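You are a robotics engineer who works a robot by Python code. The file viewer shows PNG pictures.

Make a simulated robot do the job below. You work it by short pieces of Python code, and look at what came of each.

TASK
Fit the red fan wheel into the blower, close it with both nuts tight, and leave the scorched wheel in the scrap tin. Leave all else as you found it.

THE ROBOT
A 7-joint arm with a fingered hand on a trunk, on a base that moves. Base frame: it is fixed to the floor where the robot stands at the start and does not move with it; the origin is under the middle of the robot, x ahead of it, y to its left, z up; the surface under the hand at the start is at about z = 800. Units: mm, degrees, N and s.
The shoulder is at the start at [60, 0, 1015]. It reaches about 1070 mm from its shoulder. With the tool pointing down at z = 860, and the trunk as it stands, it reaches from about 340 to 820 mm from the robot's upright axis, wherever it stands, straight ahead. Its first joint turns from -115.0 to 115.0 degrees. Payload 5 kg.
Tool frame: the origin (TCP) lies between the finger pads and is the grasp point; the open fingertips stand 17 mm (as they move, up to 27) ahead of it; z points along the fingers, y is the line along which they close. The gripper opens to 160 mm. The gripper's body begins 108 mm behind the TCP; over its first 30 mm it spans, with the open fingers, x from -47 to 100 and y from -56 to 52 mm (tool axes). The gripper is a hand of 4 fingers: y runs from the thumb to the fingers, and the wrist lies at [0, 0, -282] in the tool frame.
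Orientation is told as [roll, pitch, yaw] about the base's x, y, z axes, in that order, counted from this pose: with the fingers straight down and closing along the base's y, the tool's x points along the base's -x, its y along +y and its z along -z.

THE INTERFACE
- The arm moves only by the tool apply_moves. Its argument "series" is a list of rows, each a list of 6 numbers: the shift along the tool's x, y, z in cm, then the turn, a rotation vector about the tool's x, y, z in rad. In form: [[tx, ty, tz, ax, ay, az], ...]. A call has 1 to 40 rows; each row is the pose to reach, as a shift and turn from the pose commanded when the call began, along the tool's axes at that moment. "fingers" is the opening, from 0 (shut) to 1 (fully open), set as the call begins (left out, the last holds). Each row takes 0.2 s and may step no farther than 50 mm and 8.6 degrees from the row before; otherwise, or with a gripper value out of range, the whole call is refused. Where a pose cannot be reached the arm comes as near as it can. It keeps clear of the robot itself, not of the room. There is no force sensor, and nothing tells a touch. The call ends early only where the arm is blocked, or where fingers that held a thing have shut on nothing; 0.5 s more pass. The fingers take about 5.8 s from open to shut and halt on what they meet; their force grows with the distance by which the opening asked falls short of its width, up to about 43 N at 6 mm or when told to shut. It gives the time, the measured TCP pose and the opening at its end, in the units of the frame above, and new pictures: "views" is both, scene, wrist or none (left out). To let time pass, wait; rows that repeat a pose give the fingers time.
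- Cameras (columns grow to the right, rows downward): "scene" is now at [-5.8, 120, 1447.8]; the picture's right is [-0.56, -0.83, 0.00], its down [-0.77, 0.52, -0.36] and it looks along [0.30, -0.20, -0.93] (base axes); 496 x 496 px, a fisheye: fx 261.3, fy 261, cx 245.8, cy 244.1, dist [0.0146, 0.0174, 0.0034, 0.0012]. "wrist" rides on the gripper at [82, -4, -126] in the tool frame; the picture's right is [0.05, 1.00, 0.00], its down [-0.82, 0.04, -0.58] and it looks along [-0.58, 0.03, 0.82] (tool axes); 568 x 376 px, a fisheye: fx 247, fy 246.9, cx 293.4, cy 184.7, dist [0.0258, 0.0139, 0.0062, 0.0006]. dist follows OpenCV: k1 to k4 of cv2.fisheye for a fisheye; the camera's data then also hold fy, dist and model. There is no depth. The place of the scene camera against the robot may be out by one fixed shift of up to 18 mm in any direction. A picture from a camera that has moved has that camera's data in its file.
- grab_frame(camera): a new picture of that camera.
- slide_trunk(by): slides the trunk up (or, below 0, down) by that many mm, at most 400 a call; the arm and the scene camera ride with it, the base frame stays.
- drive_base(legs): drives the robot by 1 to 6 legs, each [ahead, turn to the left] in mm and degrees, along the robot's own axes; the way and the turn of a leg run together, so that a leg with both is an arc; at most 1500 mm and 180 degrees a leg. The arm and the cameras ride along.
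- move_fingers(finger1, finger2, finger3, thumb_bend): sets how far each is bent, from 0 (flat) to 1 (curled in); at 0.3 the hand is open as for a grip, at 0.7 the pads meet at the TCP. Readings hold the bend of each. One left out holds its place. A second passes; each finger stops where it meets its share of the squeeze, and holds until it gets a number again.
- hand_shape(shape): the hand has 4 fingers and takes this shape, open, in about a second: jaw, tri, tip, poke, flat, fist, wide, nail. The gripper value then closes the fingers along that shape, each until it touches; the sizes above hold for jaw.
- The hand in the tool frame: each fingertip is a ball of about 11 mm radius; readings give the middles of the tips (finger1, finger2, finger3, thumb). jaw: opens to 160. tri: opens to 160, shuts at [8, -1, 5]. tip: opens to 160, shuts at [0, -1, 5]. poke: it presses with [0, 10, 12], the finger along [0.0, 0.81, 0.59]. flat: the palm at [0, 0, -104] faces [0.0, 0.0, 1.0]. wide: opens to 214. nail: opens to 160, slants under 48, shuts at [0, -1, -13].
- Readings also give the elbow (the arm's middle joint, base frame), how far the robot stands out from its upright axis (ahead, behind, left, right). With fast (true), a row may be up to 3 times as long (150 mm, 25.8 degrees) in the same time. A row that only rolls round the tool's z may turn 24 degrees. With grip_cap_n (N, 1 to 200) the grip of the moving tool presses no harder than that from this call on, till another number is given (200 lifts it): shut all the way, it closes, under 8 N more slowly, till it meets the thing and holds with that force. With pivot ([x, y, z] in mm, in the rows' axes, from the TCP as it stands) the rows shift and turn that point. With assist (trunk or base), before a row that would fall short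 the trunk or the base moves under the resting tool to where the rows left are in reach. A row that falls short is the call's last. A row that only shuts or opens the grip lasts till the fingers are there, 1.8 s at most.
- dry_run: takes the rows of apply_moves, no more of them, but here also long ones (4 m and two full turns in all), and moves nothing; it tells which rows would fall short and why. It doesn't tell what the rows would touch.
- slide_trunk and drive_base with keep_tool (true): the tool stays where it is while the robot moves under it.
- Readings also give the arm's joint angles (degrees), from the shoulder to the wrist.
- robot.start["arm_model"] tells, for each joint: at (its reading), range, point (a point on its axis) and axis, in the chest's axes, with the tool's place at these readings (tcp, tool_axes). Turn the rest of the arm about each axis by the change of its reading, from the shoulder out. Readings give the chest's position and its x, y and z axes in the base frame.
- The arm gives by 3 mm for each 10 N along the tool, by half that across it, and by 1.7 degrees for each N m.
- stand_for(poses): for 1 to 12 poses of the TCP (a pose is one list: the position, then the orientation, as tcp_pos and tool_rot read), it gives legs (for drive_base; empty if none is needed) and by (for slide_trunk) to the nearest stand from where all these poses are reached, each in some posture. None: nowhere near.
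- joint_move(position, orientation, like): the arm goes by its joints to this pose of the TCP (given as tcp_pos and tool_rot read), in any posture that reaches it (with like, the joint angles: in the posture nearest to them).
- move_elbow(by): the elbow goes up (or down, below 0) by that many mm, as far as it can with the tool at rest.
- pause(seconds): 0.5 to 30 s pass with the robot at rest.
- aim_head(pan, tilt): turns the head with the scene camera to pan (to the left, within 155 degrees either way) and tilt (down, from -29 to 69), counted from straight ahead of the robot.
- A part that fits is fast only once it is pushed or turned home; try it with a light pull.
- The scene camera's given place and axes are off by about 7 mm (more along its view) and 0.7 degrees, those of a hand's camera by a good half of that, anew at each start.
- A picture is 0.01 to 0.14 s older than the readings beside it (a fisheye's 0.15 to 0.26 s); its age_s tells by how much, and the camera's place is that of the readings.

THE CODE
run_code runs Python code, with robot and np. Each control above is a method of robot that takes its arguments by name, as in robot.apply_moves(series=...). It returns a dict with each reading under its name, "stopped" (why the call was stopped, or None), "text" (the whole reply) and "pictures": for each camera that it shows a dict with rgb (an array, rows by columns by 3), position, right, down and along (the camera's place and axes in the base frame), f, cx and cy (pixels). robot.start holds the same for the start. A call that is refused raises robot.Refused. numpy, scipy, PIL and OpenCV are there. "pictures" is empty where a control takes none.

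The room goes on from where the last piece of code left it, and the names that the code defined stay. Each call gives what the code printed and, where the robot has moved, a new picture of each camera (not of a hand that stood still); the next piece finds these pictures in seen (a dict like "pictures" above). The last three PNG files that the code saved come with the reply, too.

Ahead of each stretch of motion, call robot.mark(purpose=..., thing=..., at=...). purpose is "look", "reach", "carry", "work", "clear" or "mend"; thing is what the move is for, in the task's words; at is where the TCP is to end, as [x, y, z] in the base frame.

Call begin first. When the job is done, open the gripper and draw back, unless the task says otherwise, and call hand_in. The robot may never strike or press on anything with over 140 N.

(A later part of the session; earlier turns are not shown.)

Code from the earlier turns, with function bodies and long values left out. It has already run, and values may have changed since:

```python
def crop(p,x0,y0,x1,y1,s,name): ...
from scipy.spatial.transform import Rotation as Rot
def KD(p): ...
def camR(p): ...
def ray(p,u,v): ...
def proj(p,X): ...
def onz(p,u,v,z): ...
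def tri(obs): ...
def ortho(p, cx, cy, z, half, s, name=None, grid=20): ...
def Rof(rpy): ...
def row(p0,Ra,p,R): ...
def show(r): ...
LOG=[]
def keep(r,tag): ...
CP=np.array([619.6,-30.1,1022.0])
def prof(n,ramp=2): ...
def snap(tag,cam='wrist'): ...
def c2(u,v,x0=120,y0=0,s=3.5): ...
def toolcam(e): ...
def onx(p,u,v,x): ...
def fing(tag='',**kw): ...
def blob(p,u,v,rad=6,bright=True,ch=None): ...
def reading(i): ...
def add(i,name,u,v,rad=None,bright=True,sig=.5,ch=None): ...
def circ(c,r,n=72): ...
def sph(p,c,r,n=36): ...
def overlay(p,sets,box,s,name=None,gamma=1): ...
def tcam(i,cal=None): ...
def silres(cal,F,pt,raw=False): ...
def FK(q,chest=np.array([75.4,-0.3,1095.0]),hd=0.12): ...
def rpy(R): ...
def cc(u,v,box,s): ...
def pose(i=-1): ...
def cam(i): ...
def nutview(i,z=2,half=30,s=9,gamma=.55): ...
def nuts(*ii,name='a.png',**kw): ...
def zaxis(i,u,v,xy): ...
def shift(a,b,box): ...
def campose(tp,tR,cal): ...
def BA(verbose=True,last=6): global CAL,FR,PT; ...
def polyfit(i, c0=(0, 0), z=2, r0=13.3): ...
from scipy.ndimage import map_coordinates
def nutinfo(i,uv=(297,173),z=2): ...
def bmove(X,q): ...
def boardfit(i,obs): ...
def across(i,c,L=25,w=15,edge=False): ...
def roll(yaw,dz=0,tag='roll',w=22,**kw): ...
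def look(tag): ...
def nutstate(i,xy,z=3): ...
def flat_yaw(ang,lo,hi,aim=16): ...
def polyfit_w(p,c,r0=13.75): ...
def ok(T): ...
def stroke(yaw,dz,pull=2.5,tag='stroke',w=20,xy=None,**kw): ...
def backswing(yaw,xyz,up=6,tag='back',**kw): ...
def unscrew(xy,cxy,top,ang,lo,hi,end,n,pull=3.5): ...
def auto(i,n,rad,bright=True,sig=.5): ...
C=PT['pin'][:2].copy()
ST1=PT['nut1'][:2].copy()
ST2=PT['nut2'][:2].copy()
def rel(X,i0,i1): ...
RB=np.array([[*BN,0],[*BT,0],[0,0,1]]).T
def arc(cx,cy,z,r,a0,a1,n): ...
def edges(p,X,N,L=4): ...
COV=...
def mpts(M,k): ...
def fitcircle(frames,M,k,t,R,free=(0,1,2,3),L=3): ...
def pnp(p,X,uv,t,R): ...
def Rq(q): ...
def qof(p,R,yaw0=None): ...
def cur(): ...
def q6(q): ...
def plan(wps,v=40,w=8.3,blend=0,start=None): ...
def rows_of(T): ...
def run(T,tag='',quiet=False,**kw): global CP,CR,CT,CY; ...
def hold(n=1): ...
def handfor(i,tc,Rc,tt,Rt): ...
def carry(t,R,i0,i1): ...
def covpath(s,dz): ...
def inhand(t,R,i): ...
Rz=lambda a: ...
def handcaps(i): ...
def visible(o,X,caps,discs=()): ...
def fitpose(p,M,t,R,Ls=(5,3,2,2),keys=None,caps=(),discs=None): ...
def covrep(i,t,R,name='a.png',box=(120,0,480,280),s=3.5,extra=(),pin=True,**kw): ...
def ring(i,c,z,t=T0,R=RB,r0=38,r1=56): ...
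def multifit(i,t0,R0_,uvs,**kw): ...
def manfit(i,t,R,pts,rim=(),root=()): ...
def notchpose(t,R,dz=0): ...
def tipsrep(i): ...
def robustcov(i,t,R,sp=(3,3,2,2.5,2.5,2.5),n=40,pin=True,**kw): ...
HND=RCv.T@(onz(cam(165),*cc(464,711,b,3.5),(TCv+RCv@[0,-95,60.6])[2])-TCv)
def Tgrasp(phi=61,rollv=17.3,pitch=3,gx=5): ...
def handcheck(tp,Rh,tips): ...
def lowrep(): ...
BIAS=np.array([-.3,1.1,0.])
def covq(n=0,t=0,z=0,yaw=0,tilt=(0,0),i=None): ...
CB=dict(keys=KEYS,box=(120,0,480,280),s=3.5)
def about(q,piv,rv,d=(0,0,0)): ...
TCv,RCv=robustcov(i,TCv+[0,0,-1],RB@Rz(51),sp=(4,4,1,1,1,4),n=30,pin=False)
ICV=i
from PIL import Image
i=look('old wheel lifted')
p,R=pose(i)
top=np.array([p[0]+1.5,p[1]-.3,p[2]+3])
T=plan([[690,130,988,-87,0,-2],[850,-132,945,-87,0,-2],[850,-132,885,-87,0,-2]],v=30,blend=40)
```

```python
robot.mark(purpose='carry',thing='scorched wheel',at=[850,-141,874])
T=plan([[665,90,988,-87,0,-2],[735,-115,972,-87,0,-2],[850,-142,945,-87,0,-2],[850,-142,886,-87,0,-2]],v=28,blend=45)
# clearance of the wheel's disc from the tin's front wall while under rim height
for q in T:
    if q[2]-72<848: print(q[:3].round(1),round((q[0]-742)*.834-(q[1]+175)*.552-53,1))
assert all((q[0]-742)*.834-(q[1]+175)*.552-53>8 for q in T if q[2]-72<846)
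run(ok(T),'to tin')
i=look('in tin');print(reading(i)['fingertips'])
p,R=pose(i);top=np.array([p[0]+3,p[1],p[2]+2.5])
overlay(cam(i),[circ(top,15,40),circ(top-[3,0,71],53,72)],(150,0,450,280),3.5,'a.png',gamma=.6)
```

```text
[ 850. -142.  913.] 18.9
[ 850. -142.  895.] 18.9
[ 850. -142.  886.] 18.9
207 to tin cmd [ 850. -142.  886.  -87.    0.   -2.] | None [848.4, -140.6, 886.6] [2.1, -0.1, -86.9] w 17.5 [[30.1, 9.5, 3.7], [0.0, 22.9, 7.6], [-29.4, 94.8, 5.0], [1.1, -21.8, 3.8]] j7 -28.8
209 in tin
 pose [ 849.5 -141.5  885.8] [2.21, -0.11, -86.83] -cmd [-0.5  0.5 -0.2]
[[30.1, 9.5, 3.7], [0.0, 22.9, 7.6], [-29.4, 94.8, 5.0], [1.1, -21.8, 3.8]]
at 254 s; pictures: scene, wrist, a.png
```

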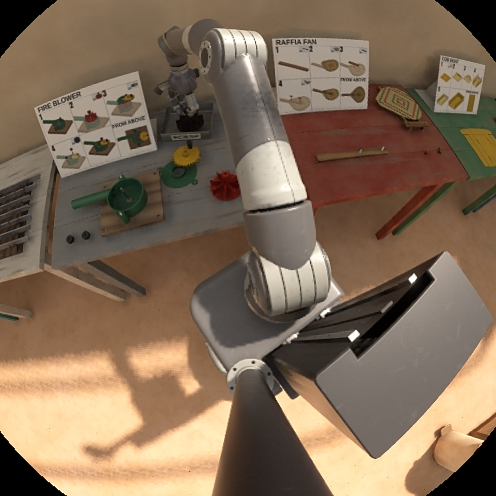

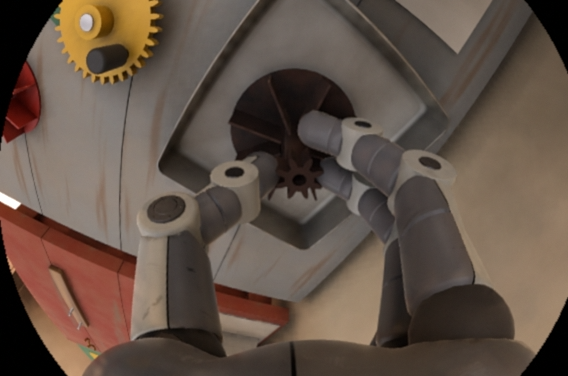

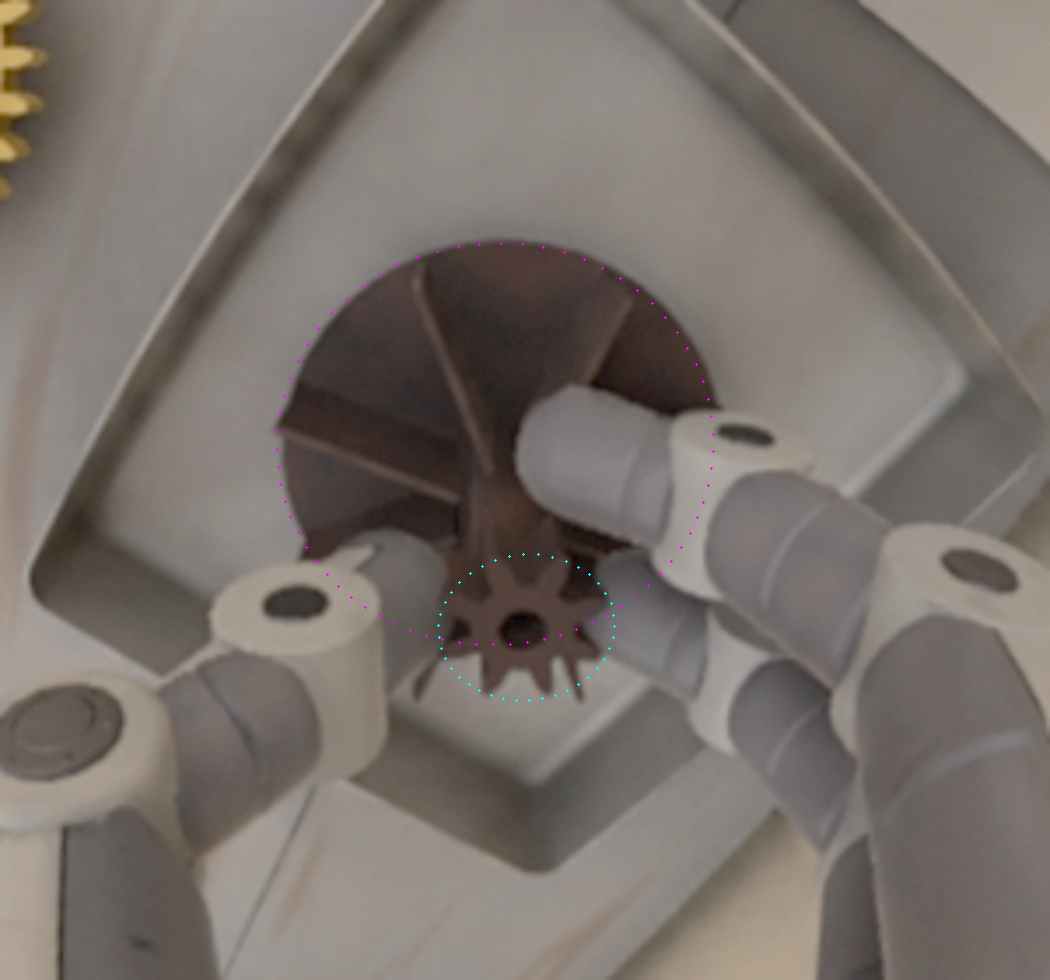

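```python
run(ok(plan([[850,-142,873.3,-87,0,-2]],v=5)),'wheel down')
robot.mark(purpose='clear',thing='scorched wheel',at=[850,-142,915])
r=run(hold(1),'open',fingers=0.28)
f=np.array(r['fingertips']);assert f[1,1]-f[3,1]>58
robot.mark(purpose='reach',thing='red fan wheel',at=[515.6,-99.9,908])
run(ok(plan([[850,-142,928,-87,0,-2],[560,-105,925,-87,0,-2],[515.6,-101,908,-87,0,-2]],v=35,blend=25)),'over red')
i=look('over red wheel')
im=ortho(cam(i),515.6,-99.9,873.5,25,16,None,grid=10)
Image.fromarray((255*(im/255.)**.6).astype(np.uint8)).save('b.png')
```

```text
210 wheel down cmd [ 850.  -142.   873.3  -87.     0.    -2. ] | None [850.0, -141.9, 875.4] [2.3, -0.1, -86.8] w 17.6 [[30.1, 9.5, 3.7], [0.4, 23.2, 6.5], [-29.4, 94.8, 5.0], [1.1, -21.8, 3.8]] j7 -28.2
211 open cmd [ 850.  -142.   873.3  -87.     0.    -2. ] | None [849.9, -140.9, 873.6] [2.1, -0.2, -86.8] w 43.9 [[29.3, 32.7, 6.3], [0.2, 32.9, 7.1], [-29.9, 124.3, -14.0], [0.1, -35.1, 3.8]] j7 -28.2
212 over red cmd [ 515.6 -101.   908.   -87.     0.    -2. ] | None [516.3, -98.7, 908.8] [2.4, -0.1, -86.8] w 43.9 [[29.3, 32.7, 6.3], [0.2, 32.9, 7.1], [-30.1, 124.3, -14.5], [0.1, -35.1, 3.8]] j7 -23.4
214 over red wheel
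 pose [516.1 -98.4 908.7] [2.22, -0.09, -86.9] -cmd [0.5 2.6 0.7]
at 260 s; pictures: scene, wrist, b.png
```

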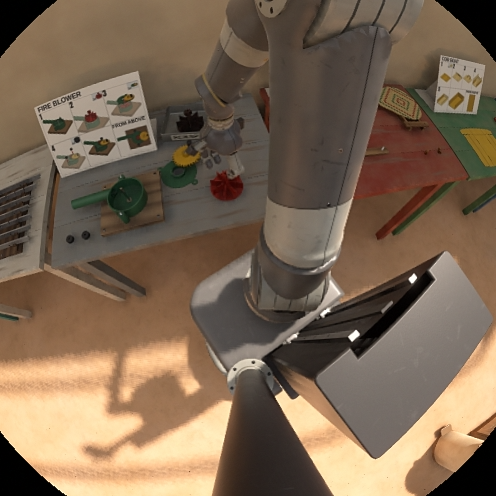

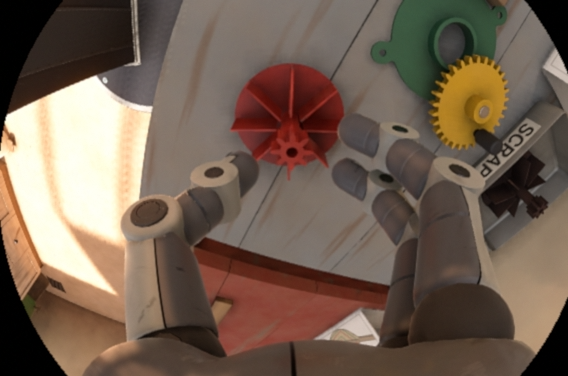

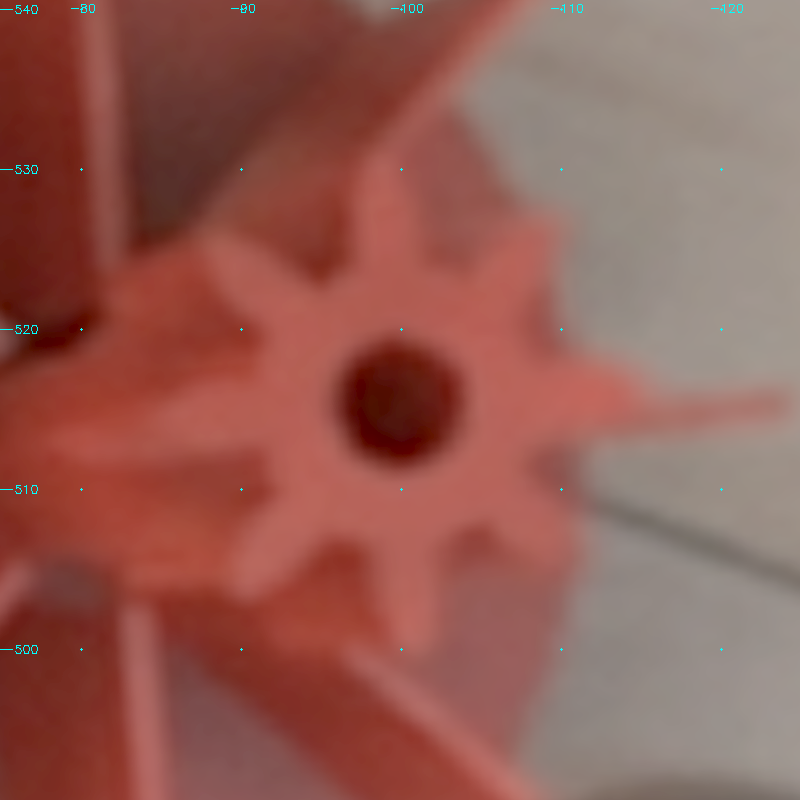

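```python
robot.mark(purpose='reach',thing='red fan wheel',at=[514.6,-99.6,870.7])
run(ok(plan([[514.7,-101.4,890,-106,0,0],[514.6,-101.4,870.5,-108.8,0,0]],v=10,blend=8)+np.array([0,0,0,0,-.64,-1.9])),'at red pinion')
p=pose()[0];print(p)
assert np.hypot(p[0]-514.6,p[1]+99.6)<2.2
run(hold(3),'pinch red',fingers=0.1,grip_cap_n=15)
i=look('red pinched');print(reading(i)['fingertips'],reading(i)['grip_width'])
RW=np.array([515.4,-99.9])
overlay(cam(i),[circ([*RW,873.5],15,40),circ([*RW,873.5],4,12),circ([*RW,802.5],53,72)],(200,50,400,220),5,'a.png',gamma=.7)
```

```text
215 at red pinion cmd [ 514.6 -101.4  870.5 -108.8   -0.6   -1.9] | None [514.3, -100.8, 872.5] [2.0, 0.0, -108.8] w 43.9 [[29.3, 32.7, 6.3], [0.2, 32.9, 7.1], [-30.1, 124.3, -14.5], [0.1, -35.1, 3.8]] j7 3.2
[ 514.3 -100.6  871.7]
216 pinch red cmd [ 514.6 -101.4  870.5 -108.8   -0.6   -1.9] | None [514.3, -100.6, 872.7] [2.0, -0.1, -108.7] w 26.0 [[30.2, 18.3, 4.8], [0.4, 24.0, 5.8], [-30.2, 104.0, -0.7], [0.2, -23.0, 3.5]] j7 3.2
218 red pinched
 pose [ 514.6 -100.6  871.8] [2.0, -0.04, -108.7] -cmd [0.  0.8 1.3]
[[29.7, 20.1, 5.4], [0.4, 24.0, 5.8], [-29.8, 94.9, 3.8], [0.2, -23.0, 3.5]] 26.0
at 264 s; pictures: scene, wrist, a.png
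```

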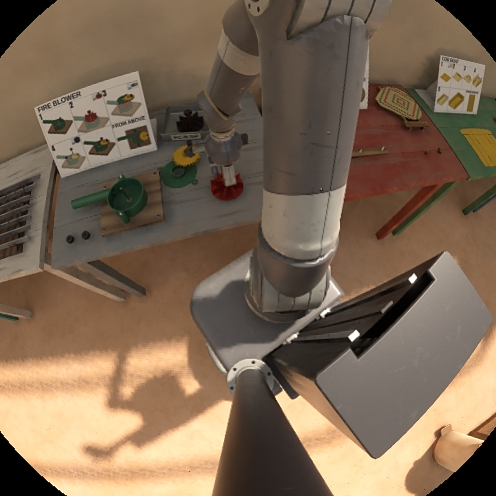

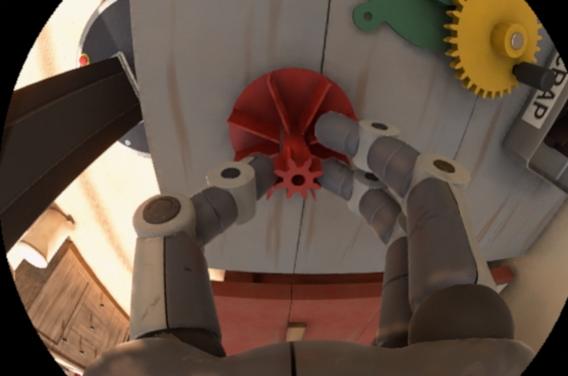

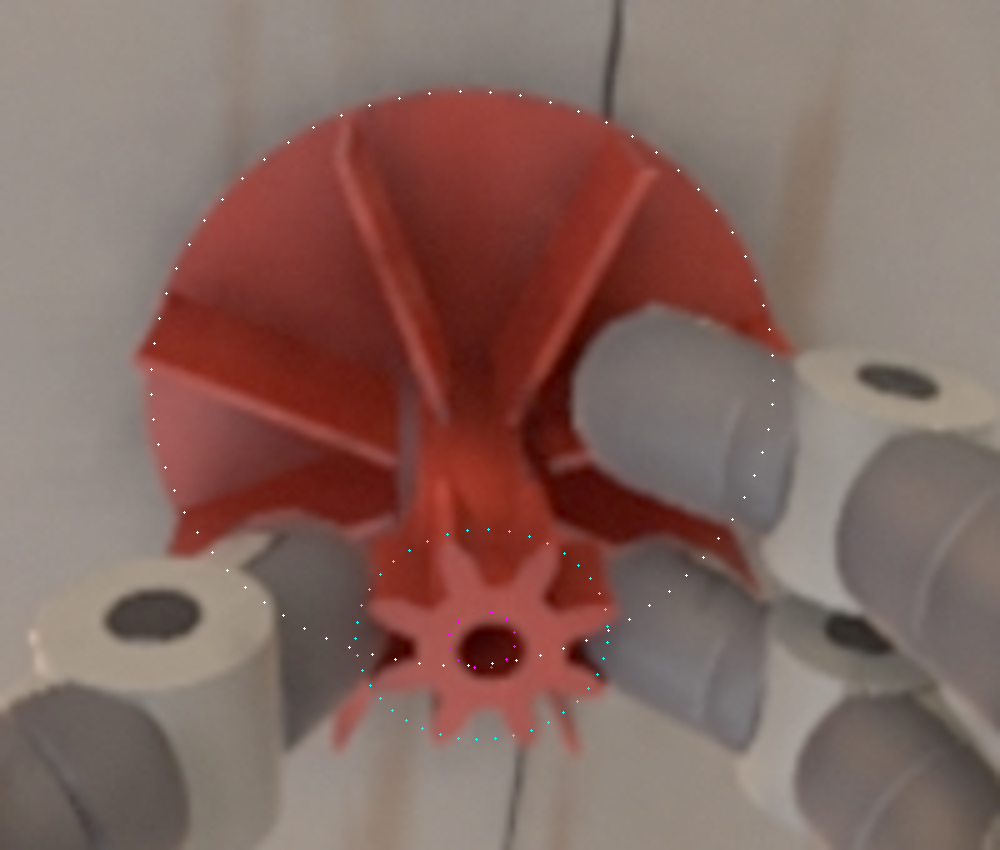

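```python
IRW=i
robot.mark(purpose='carry',thing='red fan wheel',at=[649,196.6,975])
tl=[-.64,-1.9]
T=plan([[514.6,-101.4,915,-108.8,*tl],[560,20,980,-108.8,*tl],[648.8,195.8,980,-108.8,*tl],[648.8,195.8,973,-108.8,*tl]],v=20,blend=30)
print(T[:5,2]);run(ok(T),'red over pin')
i=look('red over pin');print(reading(i)['fingertips'],reading(i)['grip_width'])
t,R=carry(np.array([*RW,800.]),np.eye(3),IRW,i);print(t)
overlay(cam(i),[circ([0,0,73.5],15,40)@R.T+t,circ([0,0,73.5],4,12)@R.T+t,circ([0,0,2.5],53,72)@R.T+t,circ([*C,863.5],63.3,72),np.array([[*ST1[:2],875.5],[*ST2[:2],875.5]])],(200,40,400,220),5,'a.png',gamma=.7)
print(COV,CB)
```

```text
[876.9 889.7 908.3 922.3 931.8]
219 red over pin cmd [ 648.8  195.8  973.  -108.8   -0.6   -1.9] | None [646.6, 195.2, 973.8] [1.8, 0.0, -108.7] w 18.6 [[30.6, 10.7, 3.1], [0.0, 24.1, 6.3], [-30.6, 93.9, 4.7], [-0.2, -21.3, 3.7]] j7 34.6
221 red over pin
 pose [647.6 195.3 973.1] [1.85, 0.04, -108.71] -cmd [-1.2 -0.5  0.1]
[[30.5, 10.1, 2.9], [0.0, 24.1, 6.3], [-30.6, 93.9, 4.7], [-0.2, -21.3, 3.7]] 18.6
[648.2 196.2 901.3]
{'rim': [np.float64(-0.02178027878126565), np.float64(-0.45979391623353527), np.float64(0.6911148734987352), np.float64(63.33685241192802), [(-80, -3, 20), (25, 155, 30), (183, 260, 20)]], 'ear1': [np.float64(-72.34633640636565), np.float64(12.100150875397063), np.float64(0.6911148734987352), np.float64(10.82520390244493), [(110, 280, 14)]], 'ear2': [np.float64(72.09095337016771), np.float64(12.561171271895043), np.float64(0.6911148734987352), np.float64(10.954770863468077), [(-100, 70, 14)]], 'cin': [np.float64(0.04130597048272504), np.float64(-0.7121403651013237), np.float64(12.571246176302108), np.float64(21.456305306581392), [(0, 350, 36)]], 'head': [np.float64(-0.12928168522316918), np.float64(-62.2760847783137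), np.float64(43.92396141078968), np.float64(5.916676929967365), [(0, 345, 24)]], 'hub': [np.float64(0.10109902933231682), np.float64(-61.67816532711086), np.float64(43.13163777618932), np.float64(12.391380558575554), [(0, 345, 24)]]} {'keys': ['rim', 'ear1', 'ear2', 'cin', 'head'], 'box': (120, 0, 480, 280), 's': 3.5}
at 269 s; pictures: scene, wrist, a.png
```

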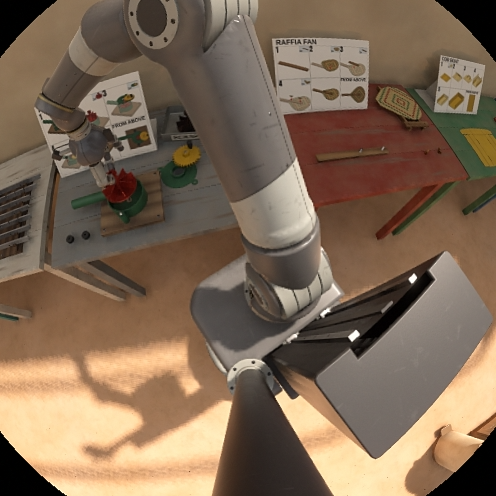

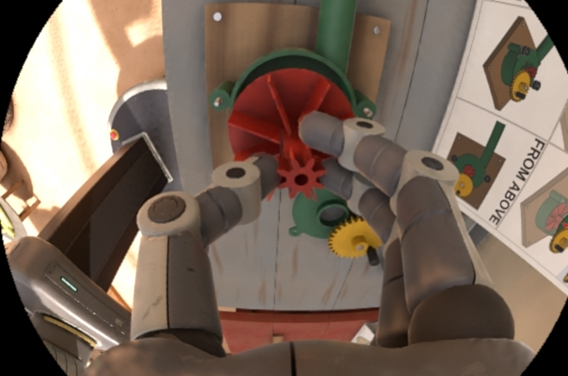

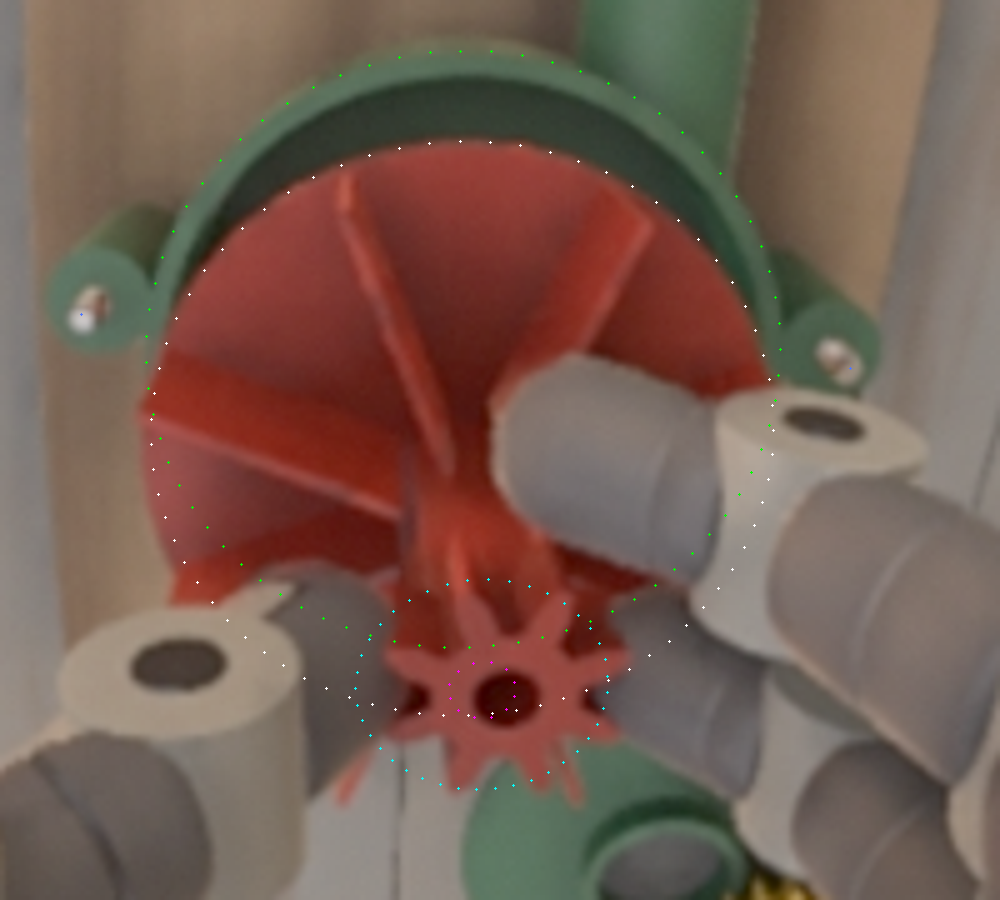

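```python
IW=i
# wheel model from the picture where it stood free on the bench
WM={'disc':[0,0,2.5,53.5,[(-10,190,50)]],'bore':[0,0,73.5,3.9,[(0,345,24)]]}
tb=np.array([*RW,800.])
fitcircle([214],WM,'bore',tb,np.eye(3),free=(0,1,3),L=2);fitcircle([214],WM,'disc',tb,np.eye(3),free=(0,1,3),L=3)
def wheelfit(i,top,bot,arcs=[(0,172,50)]):
    M={'disc':[0,0,0,WM['disc'][3],arcs],'bore':[0,0,0,WM['bore'][3],[(0,345,24)]]}
    top=onz(cam(i),*blob(cam(i),*proj(cam(i),top[None])[0],10,False,ch=0),top[2])
    for it in range(3):
        a=(top-bot)/np.linalg.norm(top-bot);R=Rot.from_rotvec(np.cross([0,0,1],a)).as_matrix()
        M['disc'][:2]=[0,0];fitcircle([i],M,'disc',bot,R,free=(0,1),L=3);bot=bot+R@[*M['disc'][:2],0]
    return top,bot
print(wheelfit(IRW,tb+[1,0,73.5],tb+[0,0,2.5]))
top,bot=wheelfit(IW,t+[3,-1,73.5],t+[0,0,2.5]);print(top,bot)
# housing in 199 (pin visible) and now
for j in (199,IW):
    HM={'in':[0,0,0,59.3,[(25,130,30)]]};fitcircle([j],HM,'in',np.array([*C,863.5]),np.eye(3),free=(0,1),L=2)
    for S in (ST1,ST2):
        uv=proj(cam(j),np.array([[*S[:2],875.5]]))[0];print(j,onz(cam(j),*blob(cam(j),*uv,5),875.5)[:2]-S[:2])
print('pin in 199',onz(cam(199),*blob(cam(199),*proj(cam(199),np.array([[*C,895.4]]))[0],6),895.4)[:2]-C)
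```

```text
bore [-0.06, 0.02, 73.5, 4.01] rms 0.1 24
disc [-0.25, 0.59, 2.5, 53.62] rms 0.11 46
disc [-0.07, -0.21, 0.0, 53.62] rms 0.19 50
disc [0.0, -0.02, 0.0, 53.62] rms 0.2 50
disc [-0.0, -0.0, 0.0, 53.62] rms 0.2 50
(array([ 516. , -101.6,  873.5]), array([ 515.3, -100.1,  802.5]))
disc [-0.7, -0.27, 0.0, 53.62] rms 0.2 50
disc [0.01, -0.03, 0.0, 53.62] rms 0.2 50
disc [0.0, -0.0, 0.0, 53.62] rms 0.2 50
[650.8 194.1 974.8] [647.5 195.9 903.9]
in [1.2, -0.18, 0.0, 59.3] rms 0.1 30
199 [1.4 0.2]
199 [-3.5  1.7]
in [0.06, -0.59, 0.0, 59.3] rms 0.1 30
221 [-0.3 -1. ]
221 [-1.1  1.8]
pin in 199 [ 1.1 -0.5]
at 269 s; pictures: none, as the robot has not moved
```

```python
robot.mark(purpose='carry',thing='red fan wheel',at=[646.5,196.6,897.5])
q=np.array([647.3,196.3,968.3,-108.8,-1.6,-4.3])
run(ok(plan([q],v=3,w=2)),'red at pin')
i=look('red at pin')
def wheelrep(i,i0,top,bot):
    top,bot=wheelfit(i,rel(top,i0,i),rel(bot,i0,i))
    HM={'in':[0,0,0,59.3,[(35,120,30)]]};fitcircle([i],HM,'in',np.array([*C,863.5]),np.eye(3),free=(0,1),L=2)
    pin=C+HM['in'][:2]+[-.15,-.4]
    uv=proj(cam(i),np.array([[*ST1[:2],875.5]]))[0];print('st1',onz(cam(i),*blob(cam(i),*uv,5),875.5)[:2]-ST1[:2])
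    print('top-pin',top[:2]-pin,'bottom-pin',bot[:2]+[.2,-.55]-pin,'bottom z',bot[2]-2.5,reading(i)['fingertips'])
    overlay(cam(i),[circ(top,15,40),circ(top,4,12),circ(bot,53.6,72),circ([*pin,863.5],59.3,72)],(200,40,400,220),5,'a.png',gamma=.7)
    return top,bot
top,bot=wheelrep(i,IW,top,bot);IW=i
```

```text
222 red at pin cmd [ 647.3  196.3  968.3 -108.8   -1.6   -4.3] | None [645.3, 198.0, 968.8] [4.6, 0.1, -108.8] w 18.6 [[30.5, 10.1, 2.9], [0.0, 24.1, 6.3], [-30.6, 93.9, 4.7], [-0.2, -21.3, 3.7]] j7 38.3
224 red at pin
 pose [646.5 197.2 969.1] [4.65, 0.06, -108.77] -cmd [-0.8  0.9  0.8]
disc [-0.09, 0.05, 0.0, 53.62] rms 0.11 48
disc [0.01, 0.0, 0.0, 53.62] rms 0.11 48
disc [-0.01, 0.0, 0.0, 53.62] rms 0.1 48
in [0.39, -0.22, 0.0, 59.3] rms 0.1 30
st1 [ 0.3 -0.1]
top-pin [-0.3  0. ] bottom-pin [-0.1  0.3] bottom z 897.3730344676452 [[30.5, 10.1, 2.9], [0.0, 24.1, 6.3], [-30.6, 93.9, 4.7], [-0.2, -21.3, 3.7]]
at 271 s; pictures: scene, wrist, a.png
```

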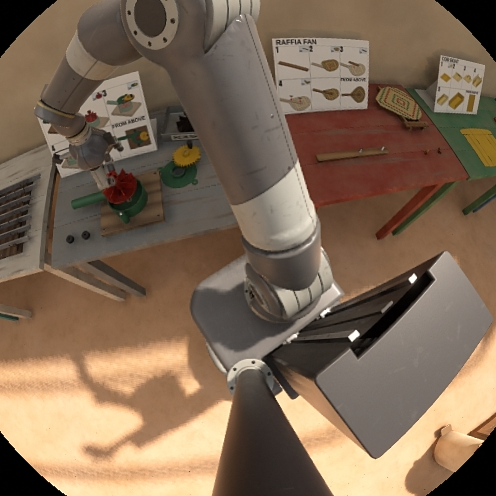

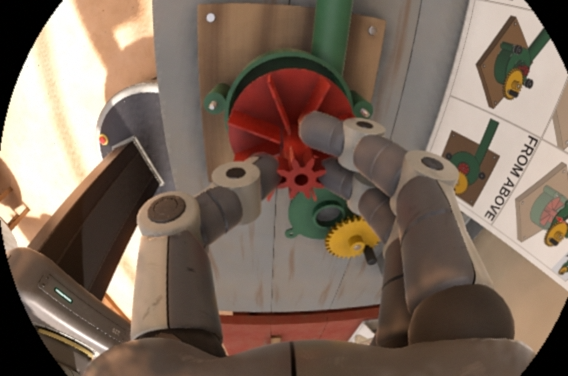

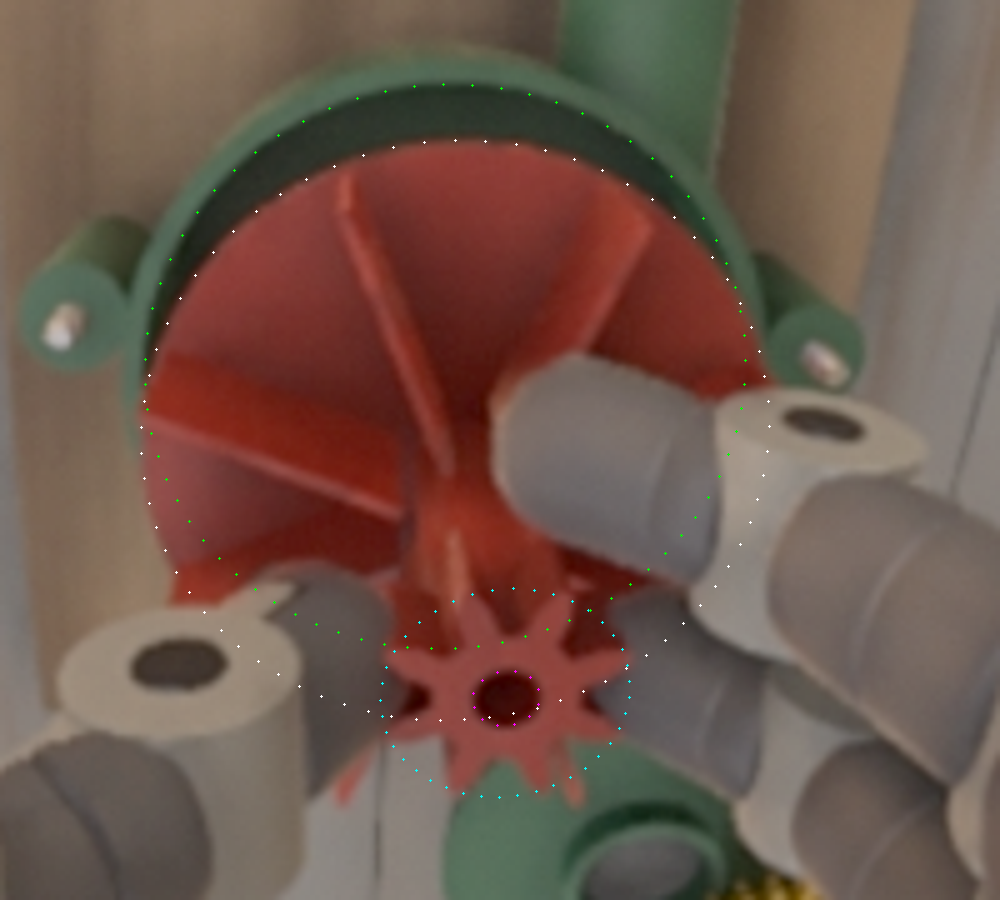

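```python
uv0=np.array(blob(cam(IW),301,180,10,False,ch=0))
q=cur();q[2]=959;q[1]-=.3
run(ok(plan([q],v=2.5)),'enter pin')
i=look('entered');uv=np.array(blob(cam(i),*uv0,10,False,ch=0));print(uv-uv0)
top,bot=wheelrep(i,IW,top,bot);IW=i
if np.linalg.norm(uv-uv0)<1.2 and pose(i)[0][2]-CP[2]<2:
    q[2]=895.5;run(ok(plan([q],v=9)),'seat wheel')
    i=look('seated');uv=np.array(blob(cam(i),*uv0,10,False,ch=0));print(uv-uv0)
    overlay(cam(i),[circ([*C,899.3],15,40),circ([*C,895.4],3,12)],(200,100,400,260),5,'b.png',gamma=.7)
```

```text
225 enter pin cmd [ 647.3  196.   959.  -108.8   -1.6   -4.3] | None [646.4, 197.9, 960.8] [4.6, 0.1, -108.8] w 18.8 [[30.5, 10.1, 2.9], [-0.6, 22.9, 6.8], [-30.6, 93.9, 4.7], [-0.2, -21.3, 3.7]] j7 39.0
227 entered
 pose [647.  196.8 960.4] [4.64, 0.06, -108.76] -cmd [-0.3  0.8  1.4]
[-0.5  0.1]
disc [0.23, -0.04, 0.0, 53.62] rms 0.19 50
disc [-0.02, -0.0, 0.0, 53.62] rms 0.15 50
disc [0.02, 0.0, 0.0, 53.62] rms 0.18 50
in [0.66, -0.38, 0.0, 59.3] rms 0.09 30
st1 [1.1 0.3]
top-pin [-0.3 -0.1] bottom-pin [0.4 0.1] bottom z 888.7049883603581 [[30.5, 10.1, 2.9], [-0.6, 22.9, 6.8], [-30.6, 93.9, 4.7], [-0.2, -21.3, 3.7]]
228 seat wheel cmd [ 647.3  196.   895.5 -108.8   -1.6   -4.3] | None [646.9, 197.3, 898.8] [4.6, 0.2, -108.8] w 18.9 [[29.8, 16.2, 4.6], [-0.6, 22.9, 6.8], [-30.6, 93.9, 4.7], [0.8, -22.0, 3.9]] j7 45.8
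230 seated
 pose [647.1 198.3 897.1] [4.65, 0.1, -108.71] -cmd [-0.2  2.3  1.6]
[-0.9  2.1]
at 275 s; pictures: scene, wrist, a.png, b.png
```

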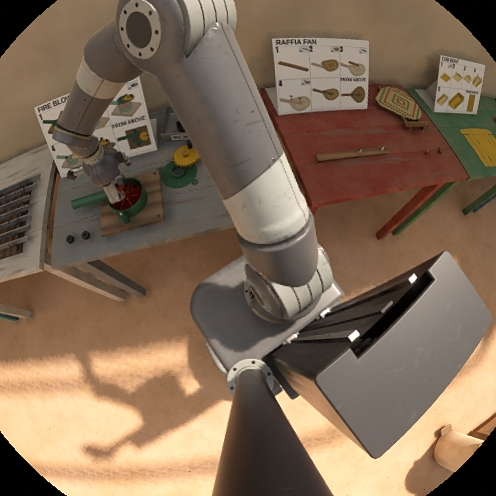

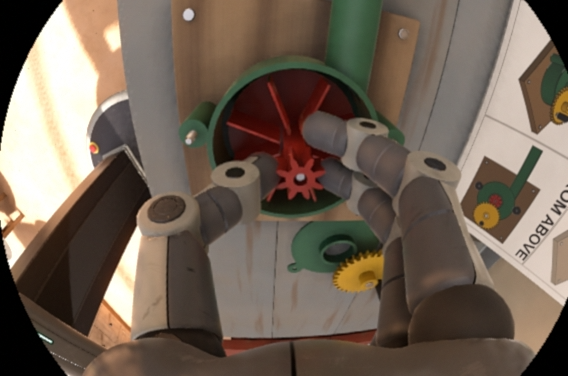

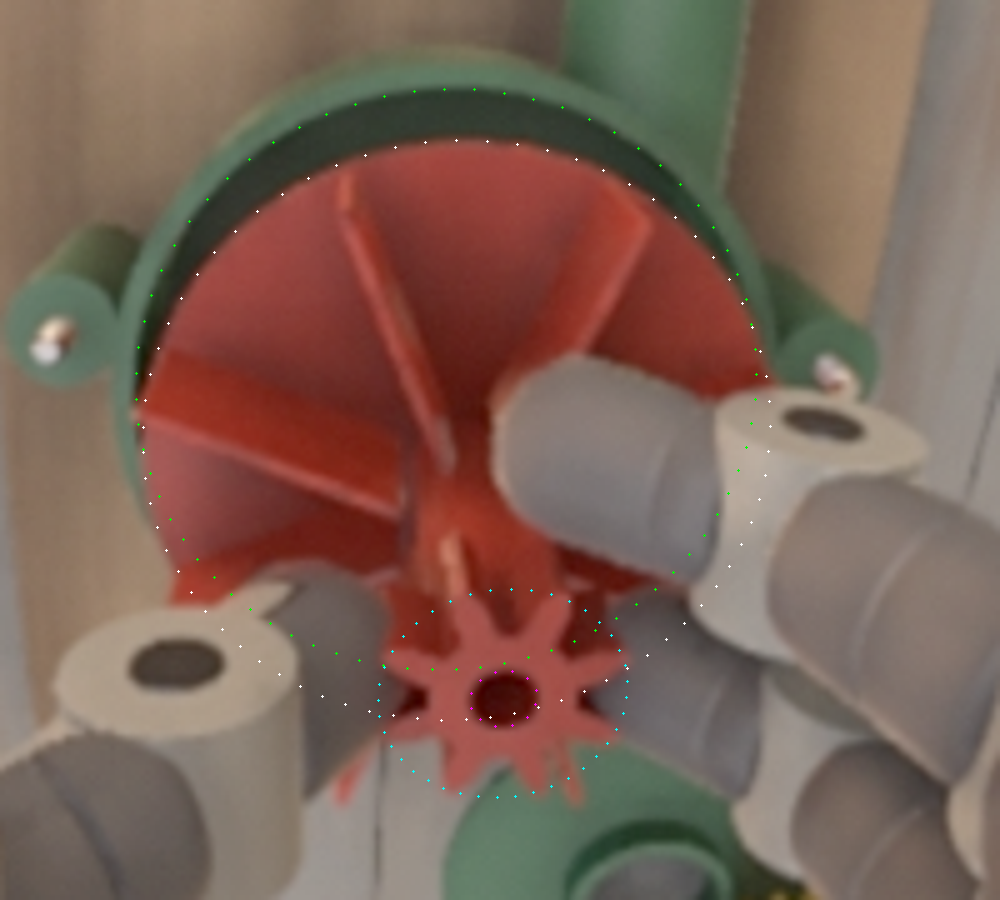

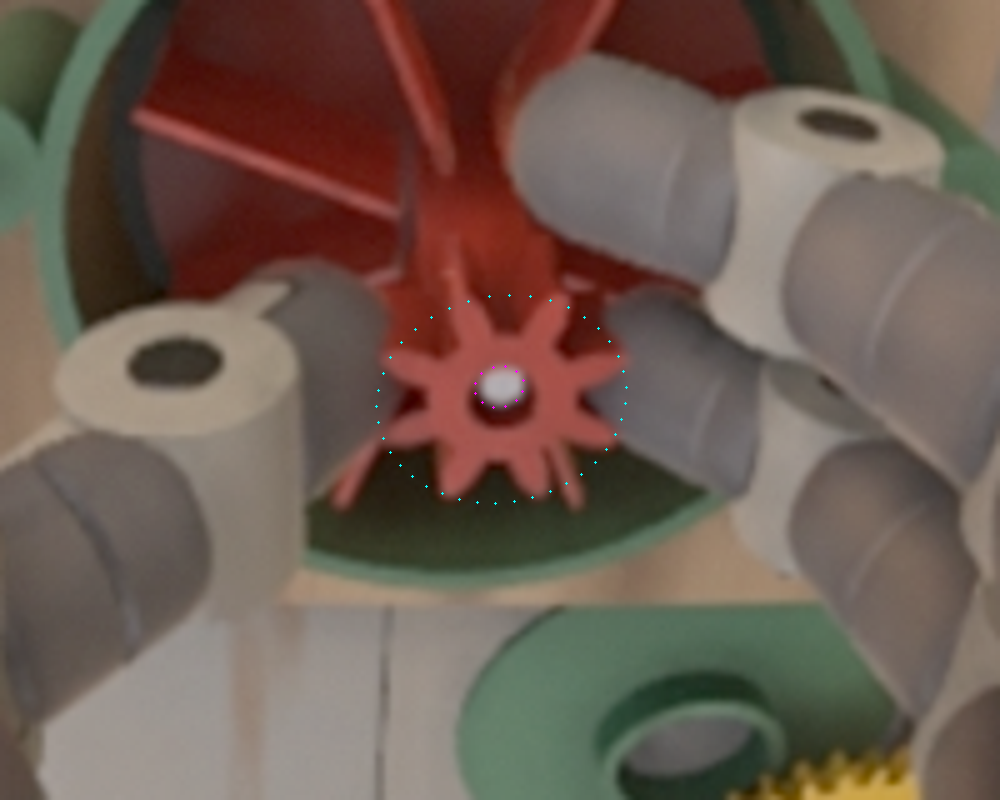

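```python
for j in list(range(166,194)):
    r=reading(j)
    if LOG[j].get('tag')!='settle': print(j,LOG[j].get('tag'),r['time'],r['tcp_pos'],r['tool_rot'],r['grip_width'],r.get('bend'),r['fingertips'])
print(TCv,Rot.from_matrix(RB.T@RCv).as_rotvec(degrees=True),ICV)
Image.fromarray(np.vstack([np.hstack([cam(j)['rgb'] for j in js]) for js in ((168,172),(176,179),(182,187))])).save('a.png')
```

```text
166 above T 213.0 [656.7, 131.9, 930.6] [-17.7, -3.1, -66.0] 78.1 [0.5, 0.51, 0.03, 0.51] [[30.6, 49.6, 5.7], [-0.7, 49.9, 6.0], [-29.6, 121.8, -12.3], [-0.4, -51.7, 4.2]]
168 above T 213.5 [656.5, 131.6, 930.8] [-17.7, -3.1, -66.0] 78.1 [0.5, 0.51, 0.03, 0.51] [[30.6, 49.6, 5.7], [-0.7, 49.9, 6.0], [-29.6, 121.8, -12.3], [-0.4, -51.7, 4.2]]
169 at T 214.5 [657.7, 131.3, 901.6] [-17.5, -3.1, -66.1] 77.8 [0.51, 0.51, 0.03, 0.51] [[30.1, 49.2, 6.6], [-0.7, 49.9, 6.0], [-29.6, 121.8, -12.3], [-0.4, -51.7, 4.2]]
170 grip T 216.6 [658.9, 131.4, 897.3] [-18.1, -2.8, -66.0] 46.7 [0.63, 0.6, 0.22, 0.58] [[30.0, 25.6, 3.8], [0.2, 32.6, 3.5], [-30.2, 101.0, 1.7], [-0.4, -34.5, 2.3]]
172 T gripped 217.1 [658.9, 131.4, 897.2] [-18.1, -2.8, -66.1] 46.7 [0.63, 0.6, 0.27, 0.58] [[30.0, 25.6, 3.8], [0.2, 32.6, 3.5], [-29.4, 95.1, 3.8], [-0.4, -34.5, 2.3]]
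173 tuck3 218.1 [655.7, 129.1, 898.2] [-18.4, -2.6, -65.9] 52.9 [0.62, 0.59, 0.46, 0.59] [[29.5, 28.4, 2.8], [0.3, 33.3, 2.6], [-29.6, 56.7, 13.3], [-0.2, -31.9, 2.0]]
174 lift T 219.8 [663.6, 133.8, 916.0] [-25.3, -4.2, -65.5] 53.0 [0.61, 0.59, 0.48, 0.6] [[30.0, 29.8, 4.4], [0.0, 35.1, 2.1], [-29.9, 53.1, 12.7], [0.0, -29.2, 2.1]]
176 lift5 220.3 [663.6, 133.7, 916.2] [-25.3, -4.2, -65.5] 53.0 [0.61, 0.59, 0.48, 0.6] [[30.0, 29.8, 4.4], [0.0, 35.1, 2.1], [-29.9, 53.1, 12.7], [0.0, -29.2, 2.1]]
177 tuck3 221.2 [663.6, 133.7, 916.1] [-25.3, -4.2, -65.5] 52.9 [0.6, 0.58, 0.53, 0.6] [[30.7, 32.3, 3.6], [0.0, 36.2, 2.3], [-29.8, 42.7, 8.1], [0.0, -29.6, 2.2]]
179 tucked 221.7 [663.6, 133.7, 916.1] [-25.3, -4.2, -65.5] 52.9 [0.6, 0.58, 0.53, 0.6] [[30.7, 32.3, 3.6], [-0.4, 37.2, 2.1], [-29.8, 42.7, 8.1], [0.0, -29.6, 2.2]]
180 carry cover 225.9 [651.0, -65.5, 849.3] [-25.5, -4.0, -65.5] 52.9 [0.6, 0.58, 0.54, 0.6] [[30.7, 32.3, 3.6], [-0.4, 37.2, 2.1], [-29.8, 42.7, 8.1], [0.0, -29.6, 2.2]]
182 cover over bench 226.4 [651.2, -65.4, 849.6] [-25.3, -4.0, -65.5] 52.9 [0.6, 0.58, 0.54, 0.6] [[30.7, 32.3, 3.6], [-0.4, 37.2, 2.1], [-29.8, 42.7, 8.1], [0.0, -29.6, 2.2]]
183 cover down 227.5 [652.6, -67.1, 836.3] [-25.8, -3.4, -65.4] 52.4 [0.6, 0.58, 0.54, 0.6] [[30.7, 32.3, 3.6], [-0.4, 37.2, 2.1], [-29.7, 41.2, 8.3], [-0.1, -28.5, 1.8]]
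184 thumb off 228.5 [652.3, -66.0, 834.7] [-25.7, -3.4, -65.5] 90.4 [0.61, 0.59, 0.56, 0.43] [[30.6, 30.1, 3.3], [-0.3, 34.6, 2.7], [-29.9, 38.5, 5.7], [0.0, -71.3, 4.4]]
185 slide out 230.2 [670.4, -46.1, 834.5] [-25.9, -3.6, -65.5] 89.7 [0.62, 0.59, 0.56, 0.42] [[30.2, 27.3, 3.0], [-0.3, 34.6, 2.7], [-29.9, 38.5, 5.7], [0.5, -72.5, 3.7]]
187 slid out 230.7 [669.5, -47.2, 834.1] [-25.6, -3.7, -65.5] 89.7 [0.62, 0.59, 0.56, 0.42] [[30.2, 27.3, 3.0], [-0.3, 34.6, 2.7], [-29.9, 38.5, 5.7], [0.5, -72.5, 3.7]]
188 slide out 232.3 [691.0, -25.3, 832.8] [-25.3, -3.9, -65.6] 94.7 [0.62, 0.59, 0.56, 0.4] [[30.3, 28.9, 2.8], [-0.3, 34.6, 2.7], [-30.1, 39.2, 6.3], [0.3, -77.2, 4.2]]
190 slid out2 232.8 [690.9, -25.3, 832.8] [-25.2, -3.9, -65.6] 94.8 [0.62, 0.59, 0.56, 0.4] [[30.3, 28.9, 2.8], [-0.3, 34.6, 2.7], [-30.1, 39.2, 6.3], [0.3, -77.2, 4.2]]
191 out 235.4 [717.8, -0.6, 843.9] [-15.4, -4.5, -86.5] 96.3 [0.61, 0.59, 0.56, 0.4] [[30.1, 30.7, 4.1], [-0.3, 34.6, 2.7], [-30.3, 37.9, 7.1], [0.3, -77.2, 4.2]]
193 out 236.0 [718.0, -0.6, 844.1] [-15.4, -4.5, -86.5] 96.3 [0.61, 0.59, 0.56, 0.4] [[30.1, 30.7, 4.1], [-0.3, 34.6, 2.7], [-30.5, 37.9, 4.6], [0.3, -77.2, 4.2]]
[662.4   6.1 802.9] [-0.5 -0.2 51.8] 193
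at 275 s; pictures: a.png
```

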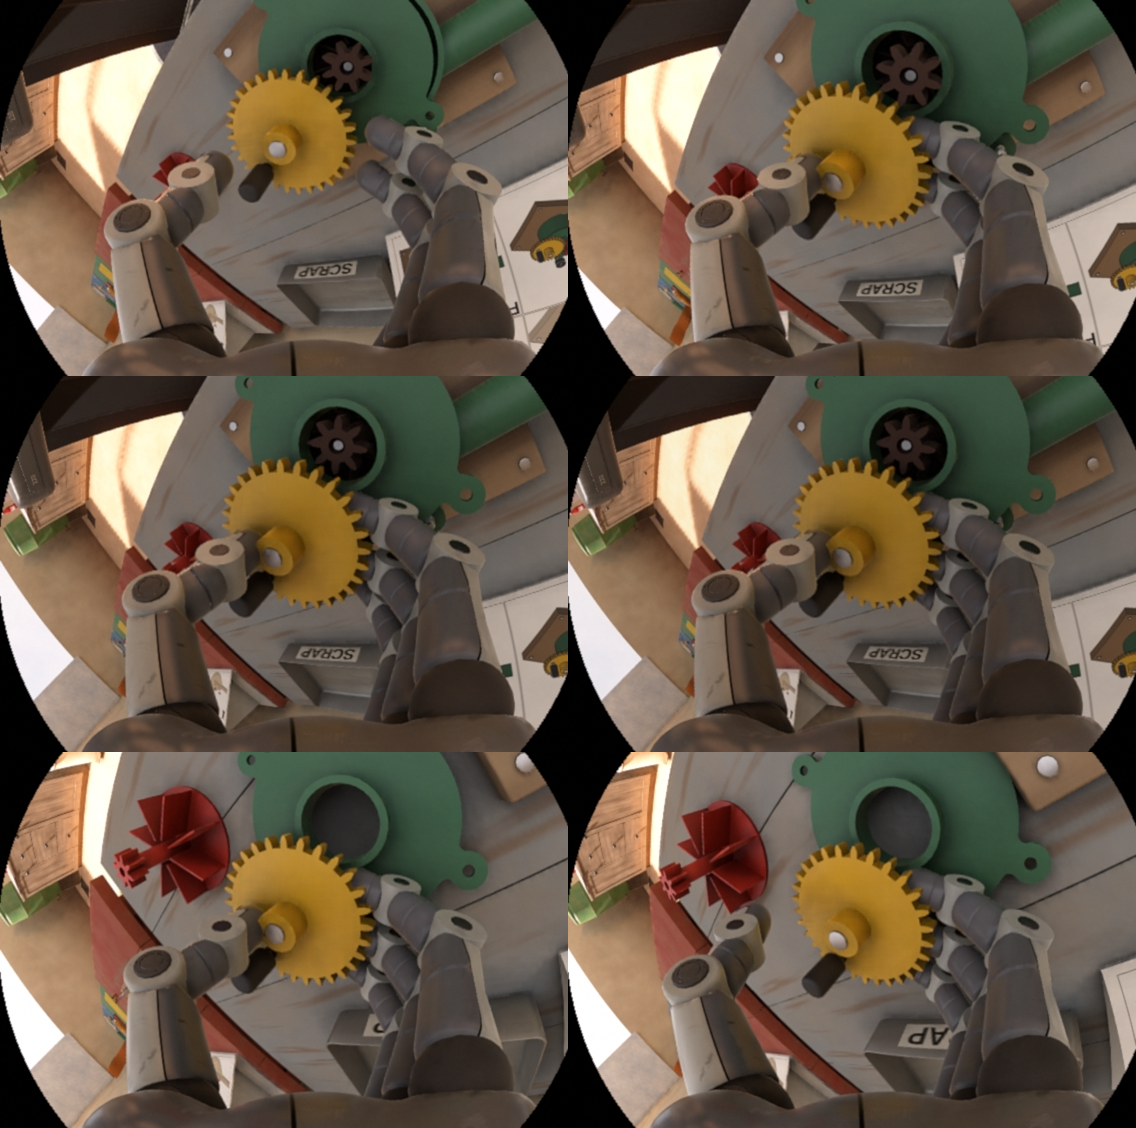

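```python
tp,Rh=Tgrasp();qg=qof(TCv+RCv@tp-BIAS,RCv@Rh);print(qg,tp,HND)
for dz,tips in ((1,[[30,49.5,6.3],[0,49.9,6],[-30,121.8,-12.3],[0,-51.7,4.2],[-30,49.9,6]]),(-2,[[30,25.6,3.8],[0,32.6,3.5],[-30,121.8,-12.3],[0,-34.5,2.3],[-30,95,4],[-30,42,6]])):
    print(dz);handcheck(tp+[0,0,dz],Rh,tips)
    print([ (TCv+RCv@(tp+[0,0,dz]+Rh@np.array(f,float))).round(1).tolist() for f in tips])
TB,RBn=TCv.copy(),RCv.copy()
# cover poses during the earlier grip
def teeth(i,t,R,z=26.3,c=(0,-61.9),show=None,sec=(30,170)):
    p=cam(i);a=np.radians(np.arange(sec[0],sec[1],.25));im=np.asarray(p['rgb']).astype(np.float32);g=im[...,0]-im[...,2]
    v=0
    for r in (46.5,47.5,48.5,49.5):
        X=np.stack([c[0]+r*np.cos(a),c[1]+r*np.sin(a),z+0*a],1)@R.T+t;v=v+map_coordinates(g,proj(p,X)[:,::-1].T,order=1)
    f=((v-v.mean())*np.exp(30j*(a-np.pi/2))).sum();ph=np.degrees(np.angle(f))/30
    if show:
        b=np.radians(90+ph+12*np.arange(30));overlay(p,[np.stack([c[0]+r*np.cos(b),c[1]+r*np.sin(b),z+0*b],1)@R.T+t for r in (51.3,46)],(170,40,420,260),4.5,show,gamma=.8)
    return round(ph,2),round(abs(f)/len(a))
print('bench phase',teeth(195,TCv,RCv,show='b.png'))
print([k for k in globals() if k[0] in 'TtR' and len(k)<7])
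```

```text
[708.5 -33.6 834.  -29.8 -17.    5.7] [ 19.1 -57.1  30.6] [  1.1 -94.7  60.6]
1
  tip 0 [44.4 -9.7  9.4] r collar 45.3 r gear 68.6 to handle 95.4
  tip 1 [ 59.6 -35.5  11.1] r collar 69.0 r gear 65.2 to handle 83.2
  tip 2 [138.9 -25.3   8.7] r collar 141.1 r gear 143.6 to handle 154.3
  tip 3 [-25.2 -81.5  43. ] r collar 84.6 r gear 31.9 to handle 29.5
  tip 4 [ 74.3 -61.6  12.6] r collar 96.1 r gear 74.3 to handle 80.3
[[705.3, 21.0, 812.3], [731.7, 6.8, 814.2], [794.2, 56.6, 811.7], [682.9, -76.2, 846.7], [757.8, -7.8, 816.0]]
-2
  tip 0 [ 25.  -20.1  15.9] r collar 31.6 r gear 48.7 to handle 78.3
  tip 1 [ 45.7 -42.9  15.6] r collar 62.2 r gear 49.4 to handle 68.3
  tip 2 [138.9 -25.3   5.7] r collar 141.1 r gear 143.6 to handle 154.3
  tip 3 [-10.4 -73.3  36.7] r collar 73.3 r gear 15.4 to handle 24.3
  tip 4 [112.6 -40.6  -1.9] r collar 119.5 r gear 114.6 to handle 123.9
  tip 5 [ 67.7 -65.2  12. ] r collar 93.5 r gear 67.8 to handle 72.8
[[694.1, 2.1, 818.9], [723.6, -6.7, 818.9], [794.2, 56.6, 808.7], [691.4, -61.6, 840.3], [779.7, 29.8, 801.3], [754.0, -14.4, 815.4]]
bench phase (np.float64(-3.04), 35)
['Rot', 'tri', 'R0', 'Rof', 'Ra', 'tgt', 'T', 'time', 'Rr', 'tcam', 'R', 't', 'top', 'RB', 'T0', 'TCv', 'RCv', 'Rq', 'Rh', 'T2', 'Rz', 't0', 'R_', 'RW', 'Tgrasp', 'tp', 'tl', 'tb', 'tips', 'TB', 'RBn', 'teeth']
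at 275 s; pictures: b.png
```

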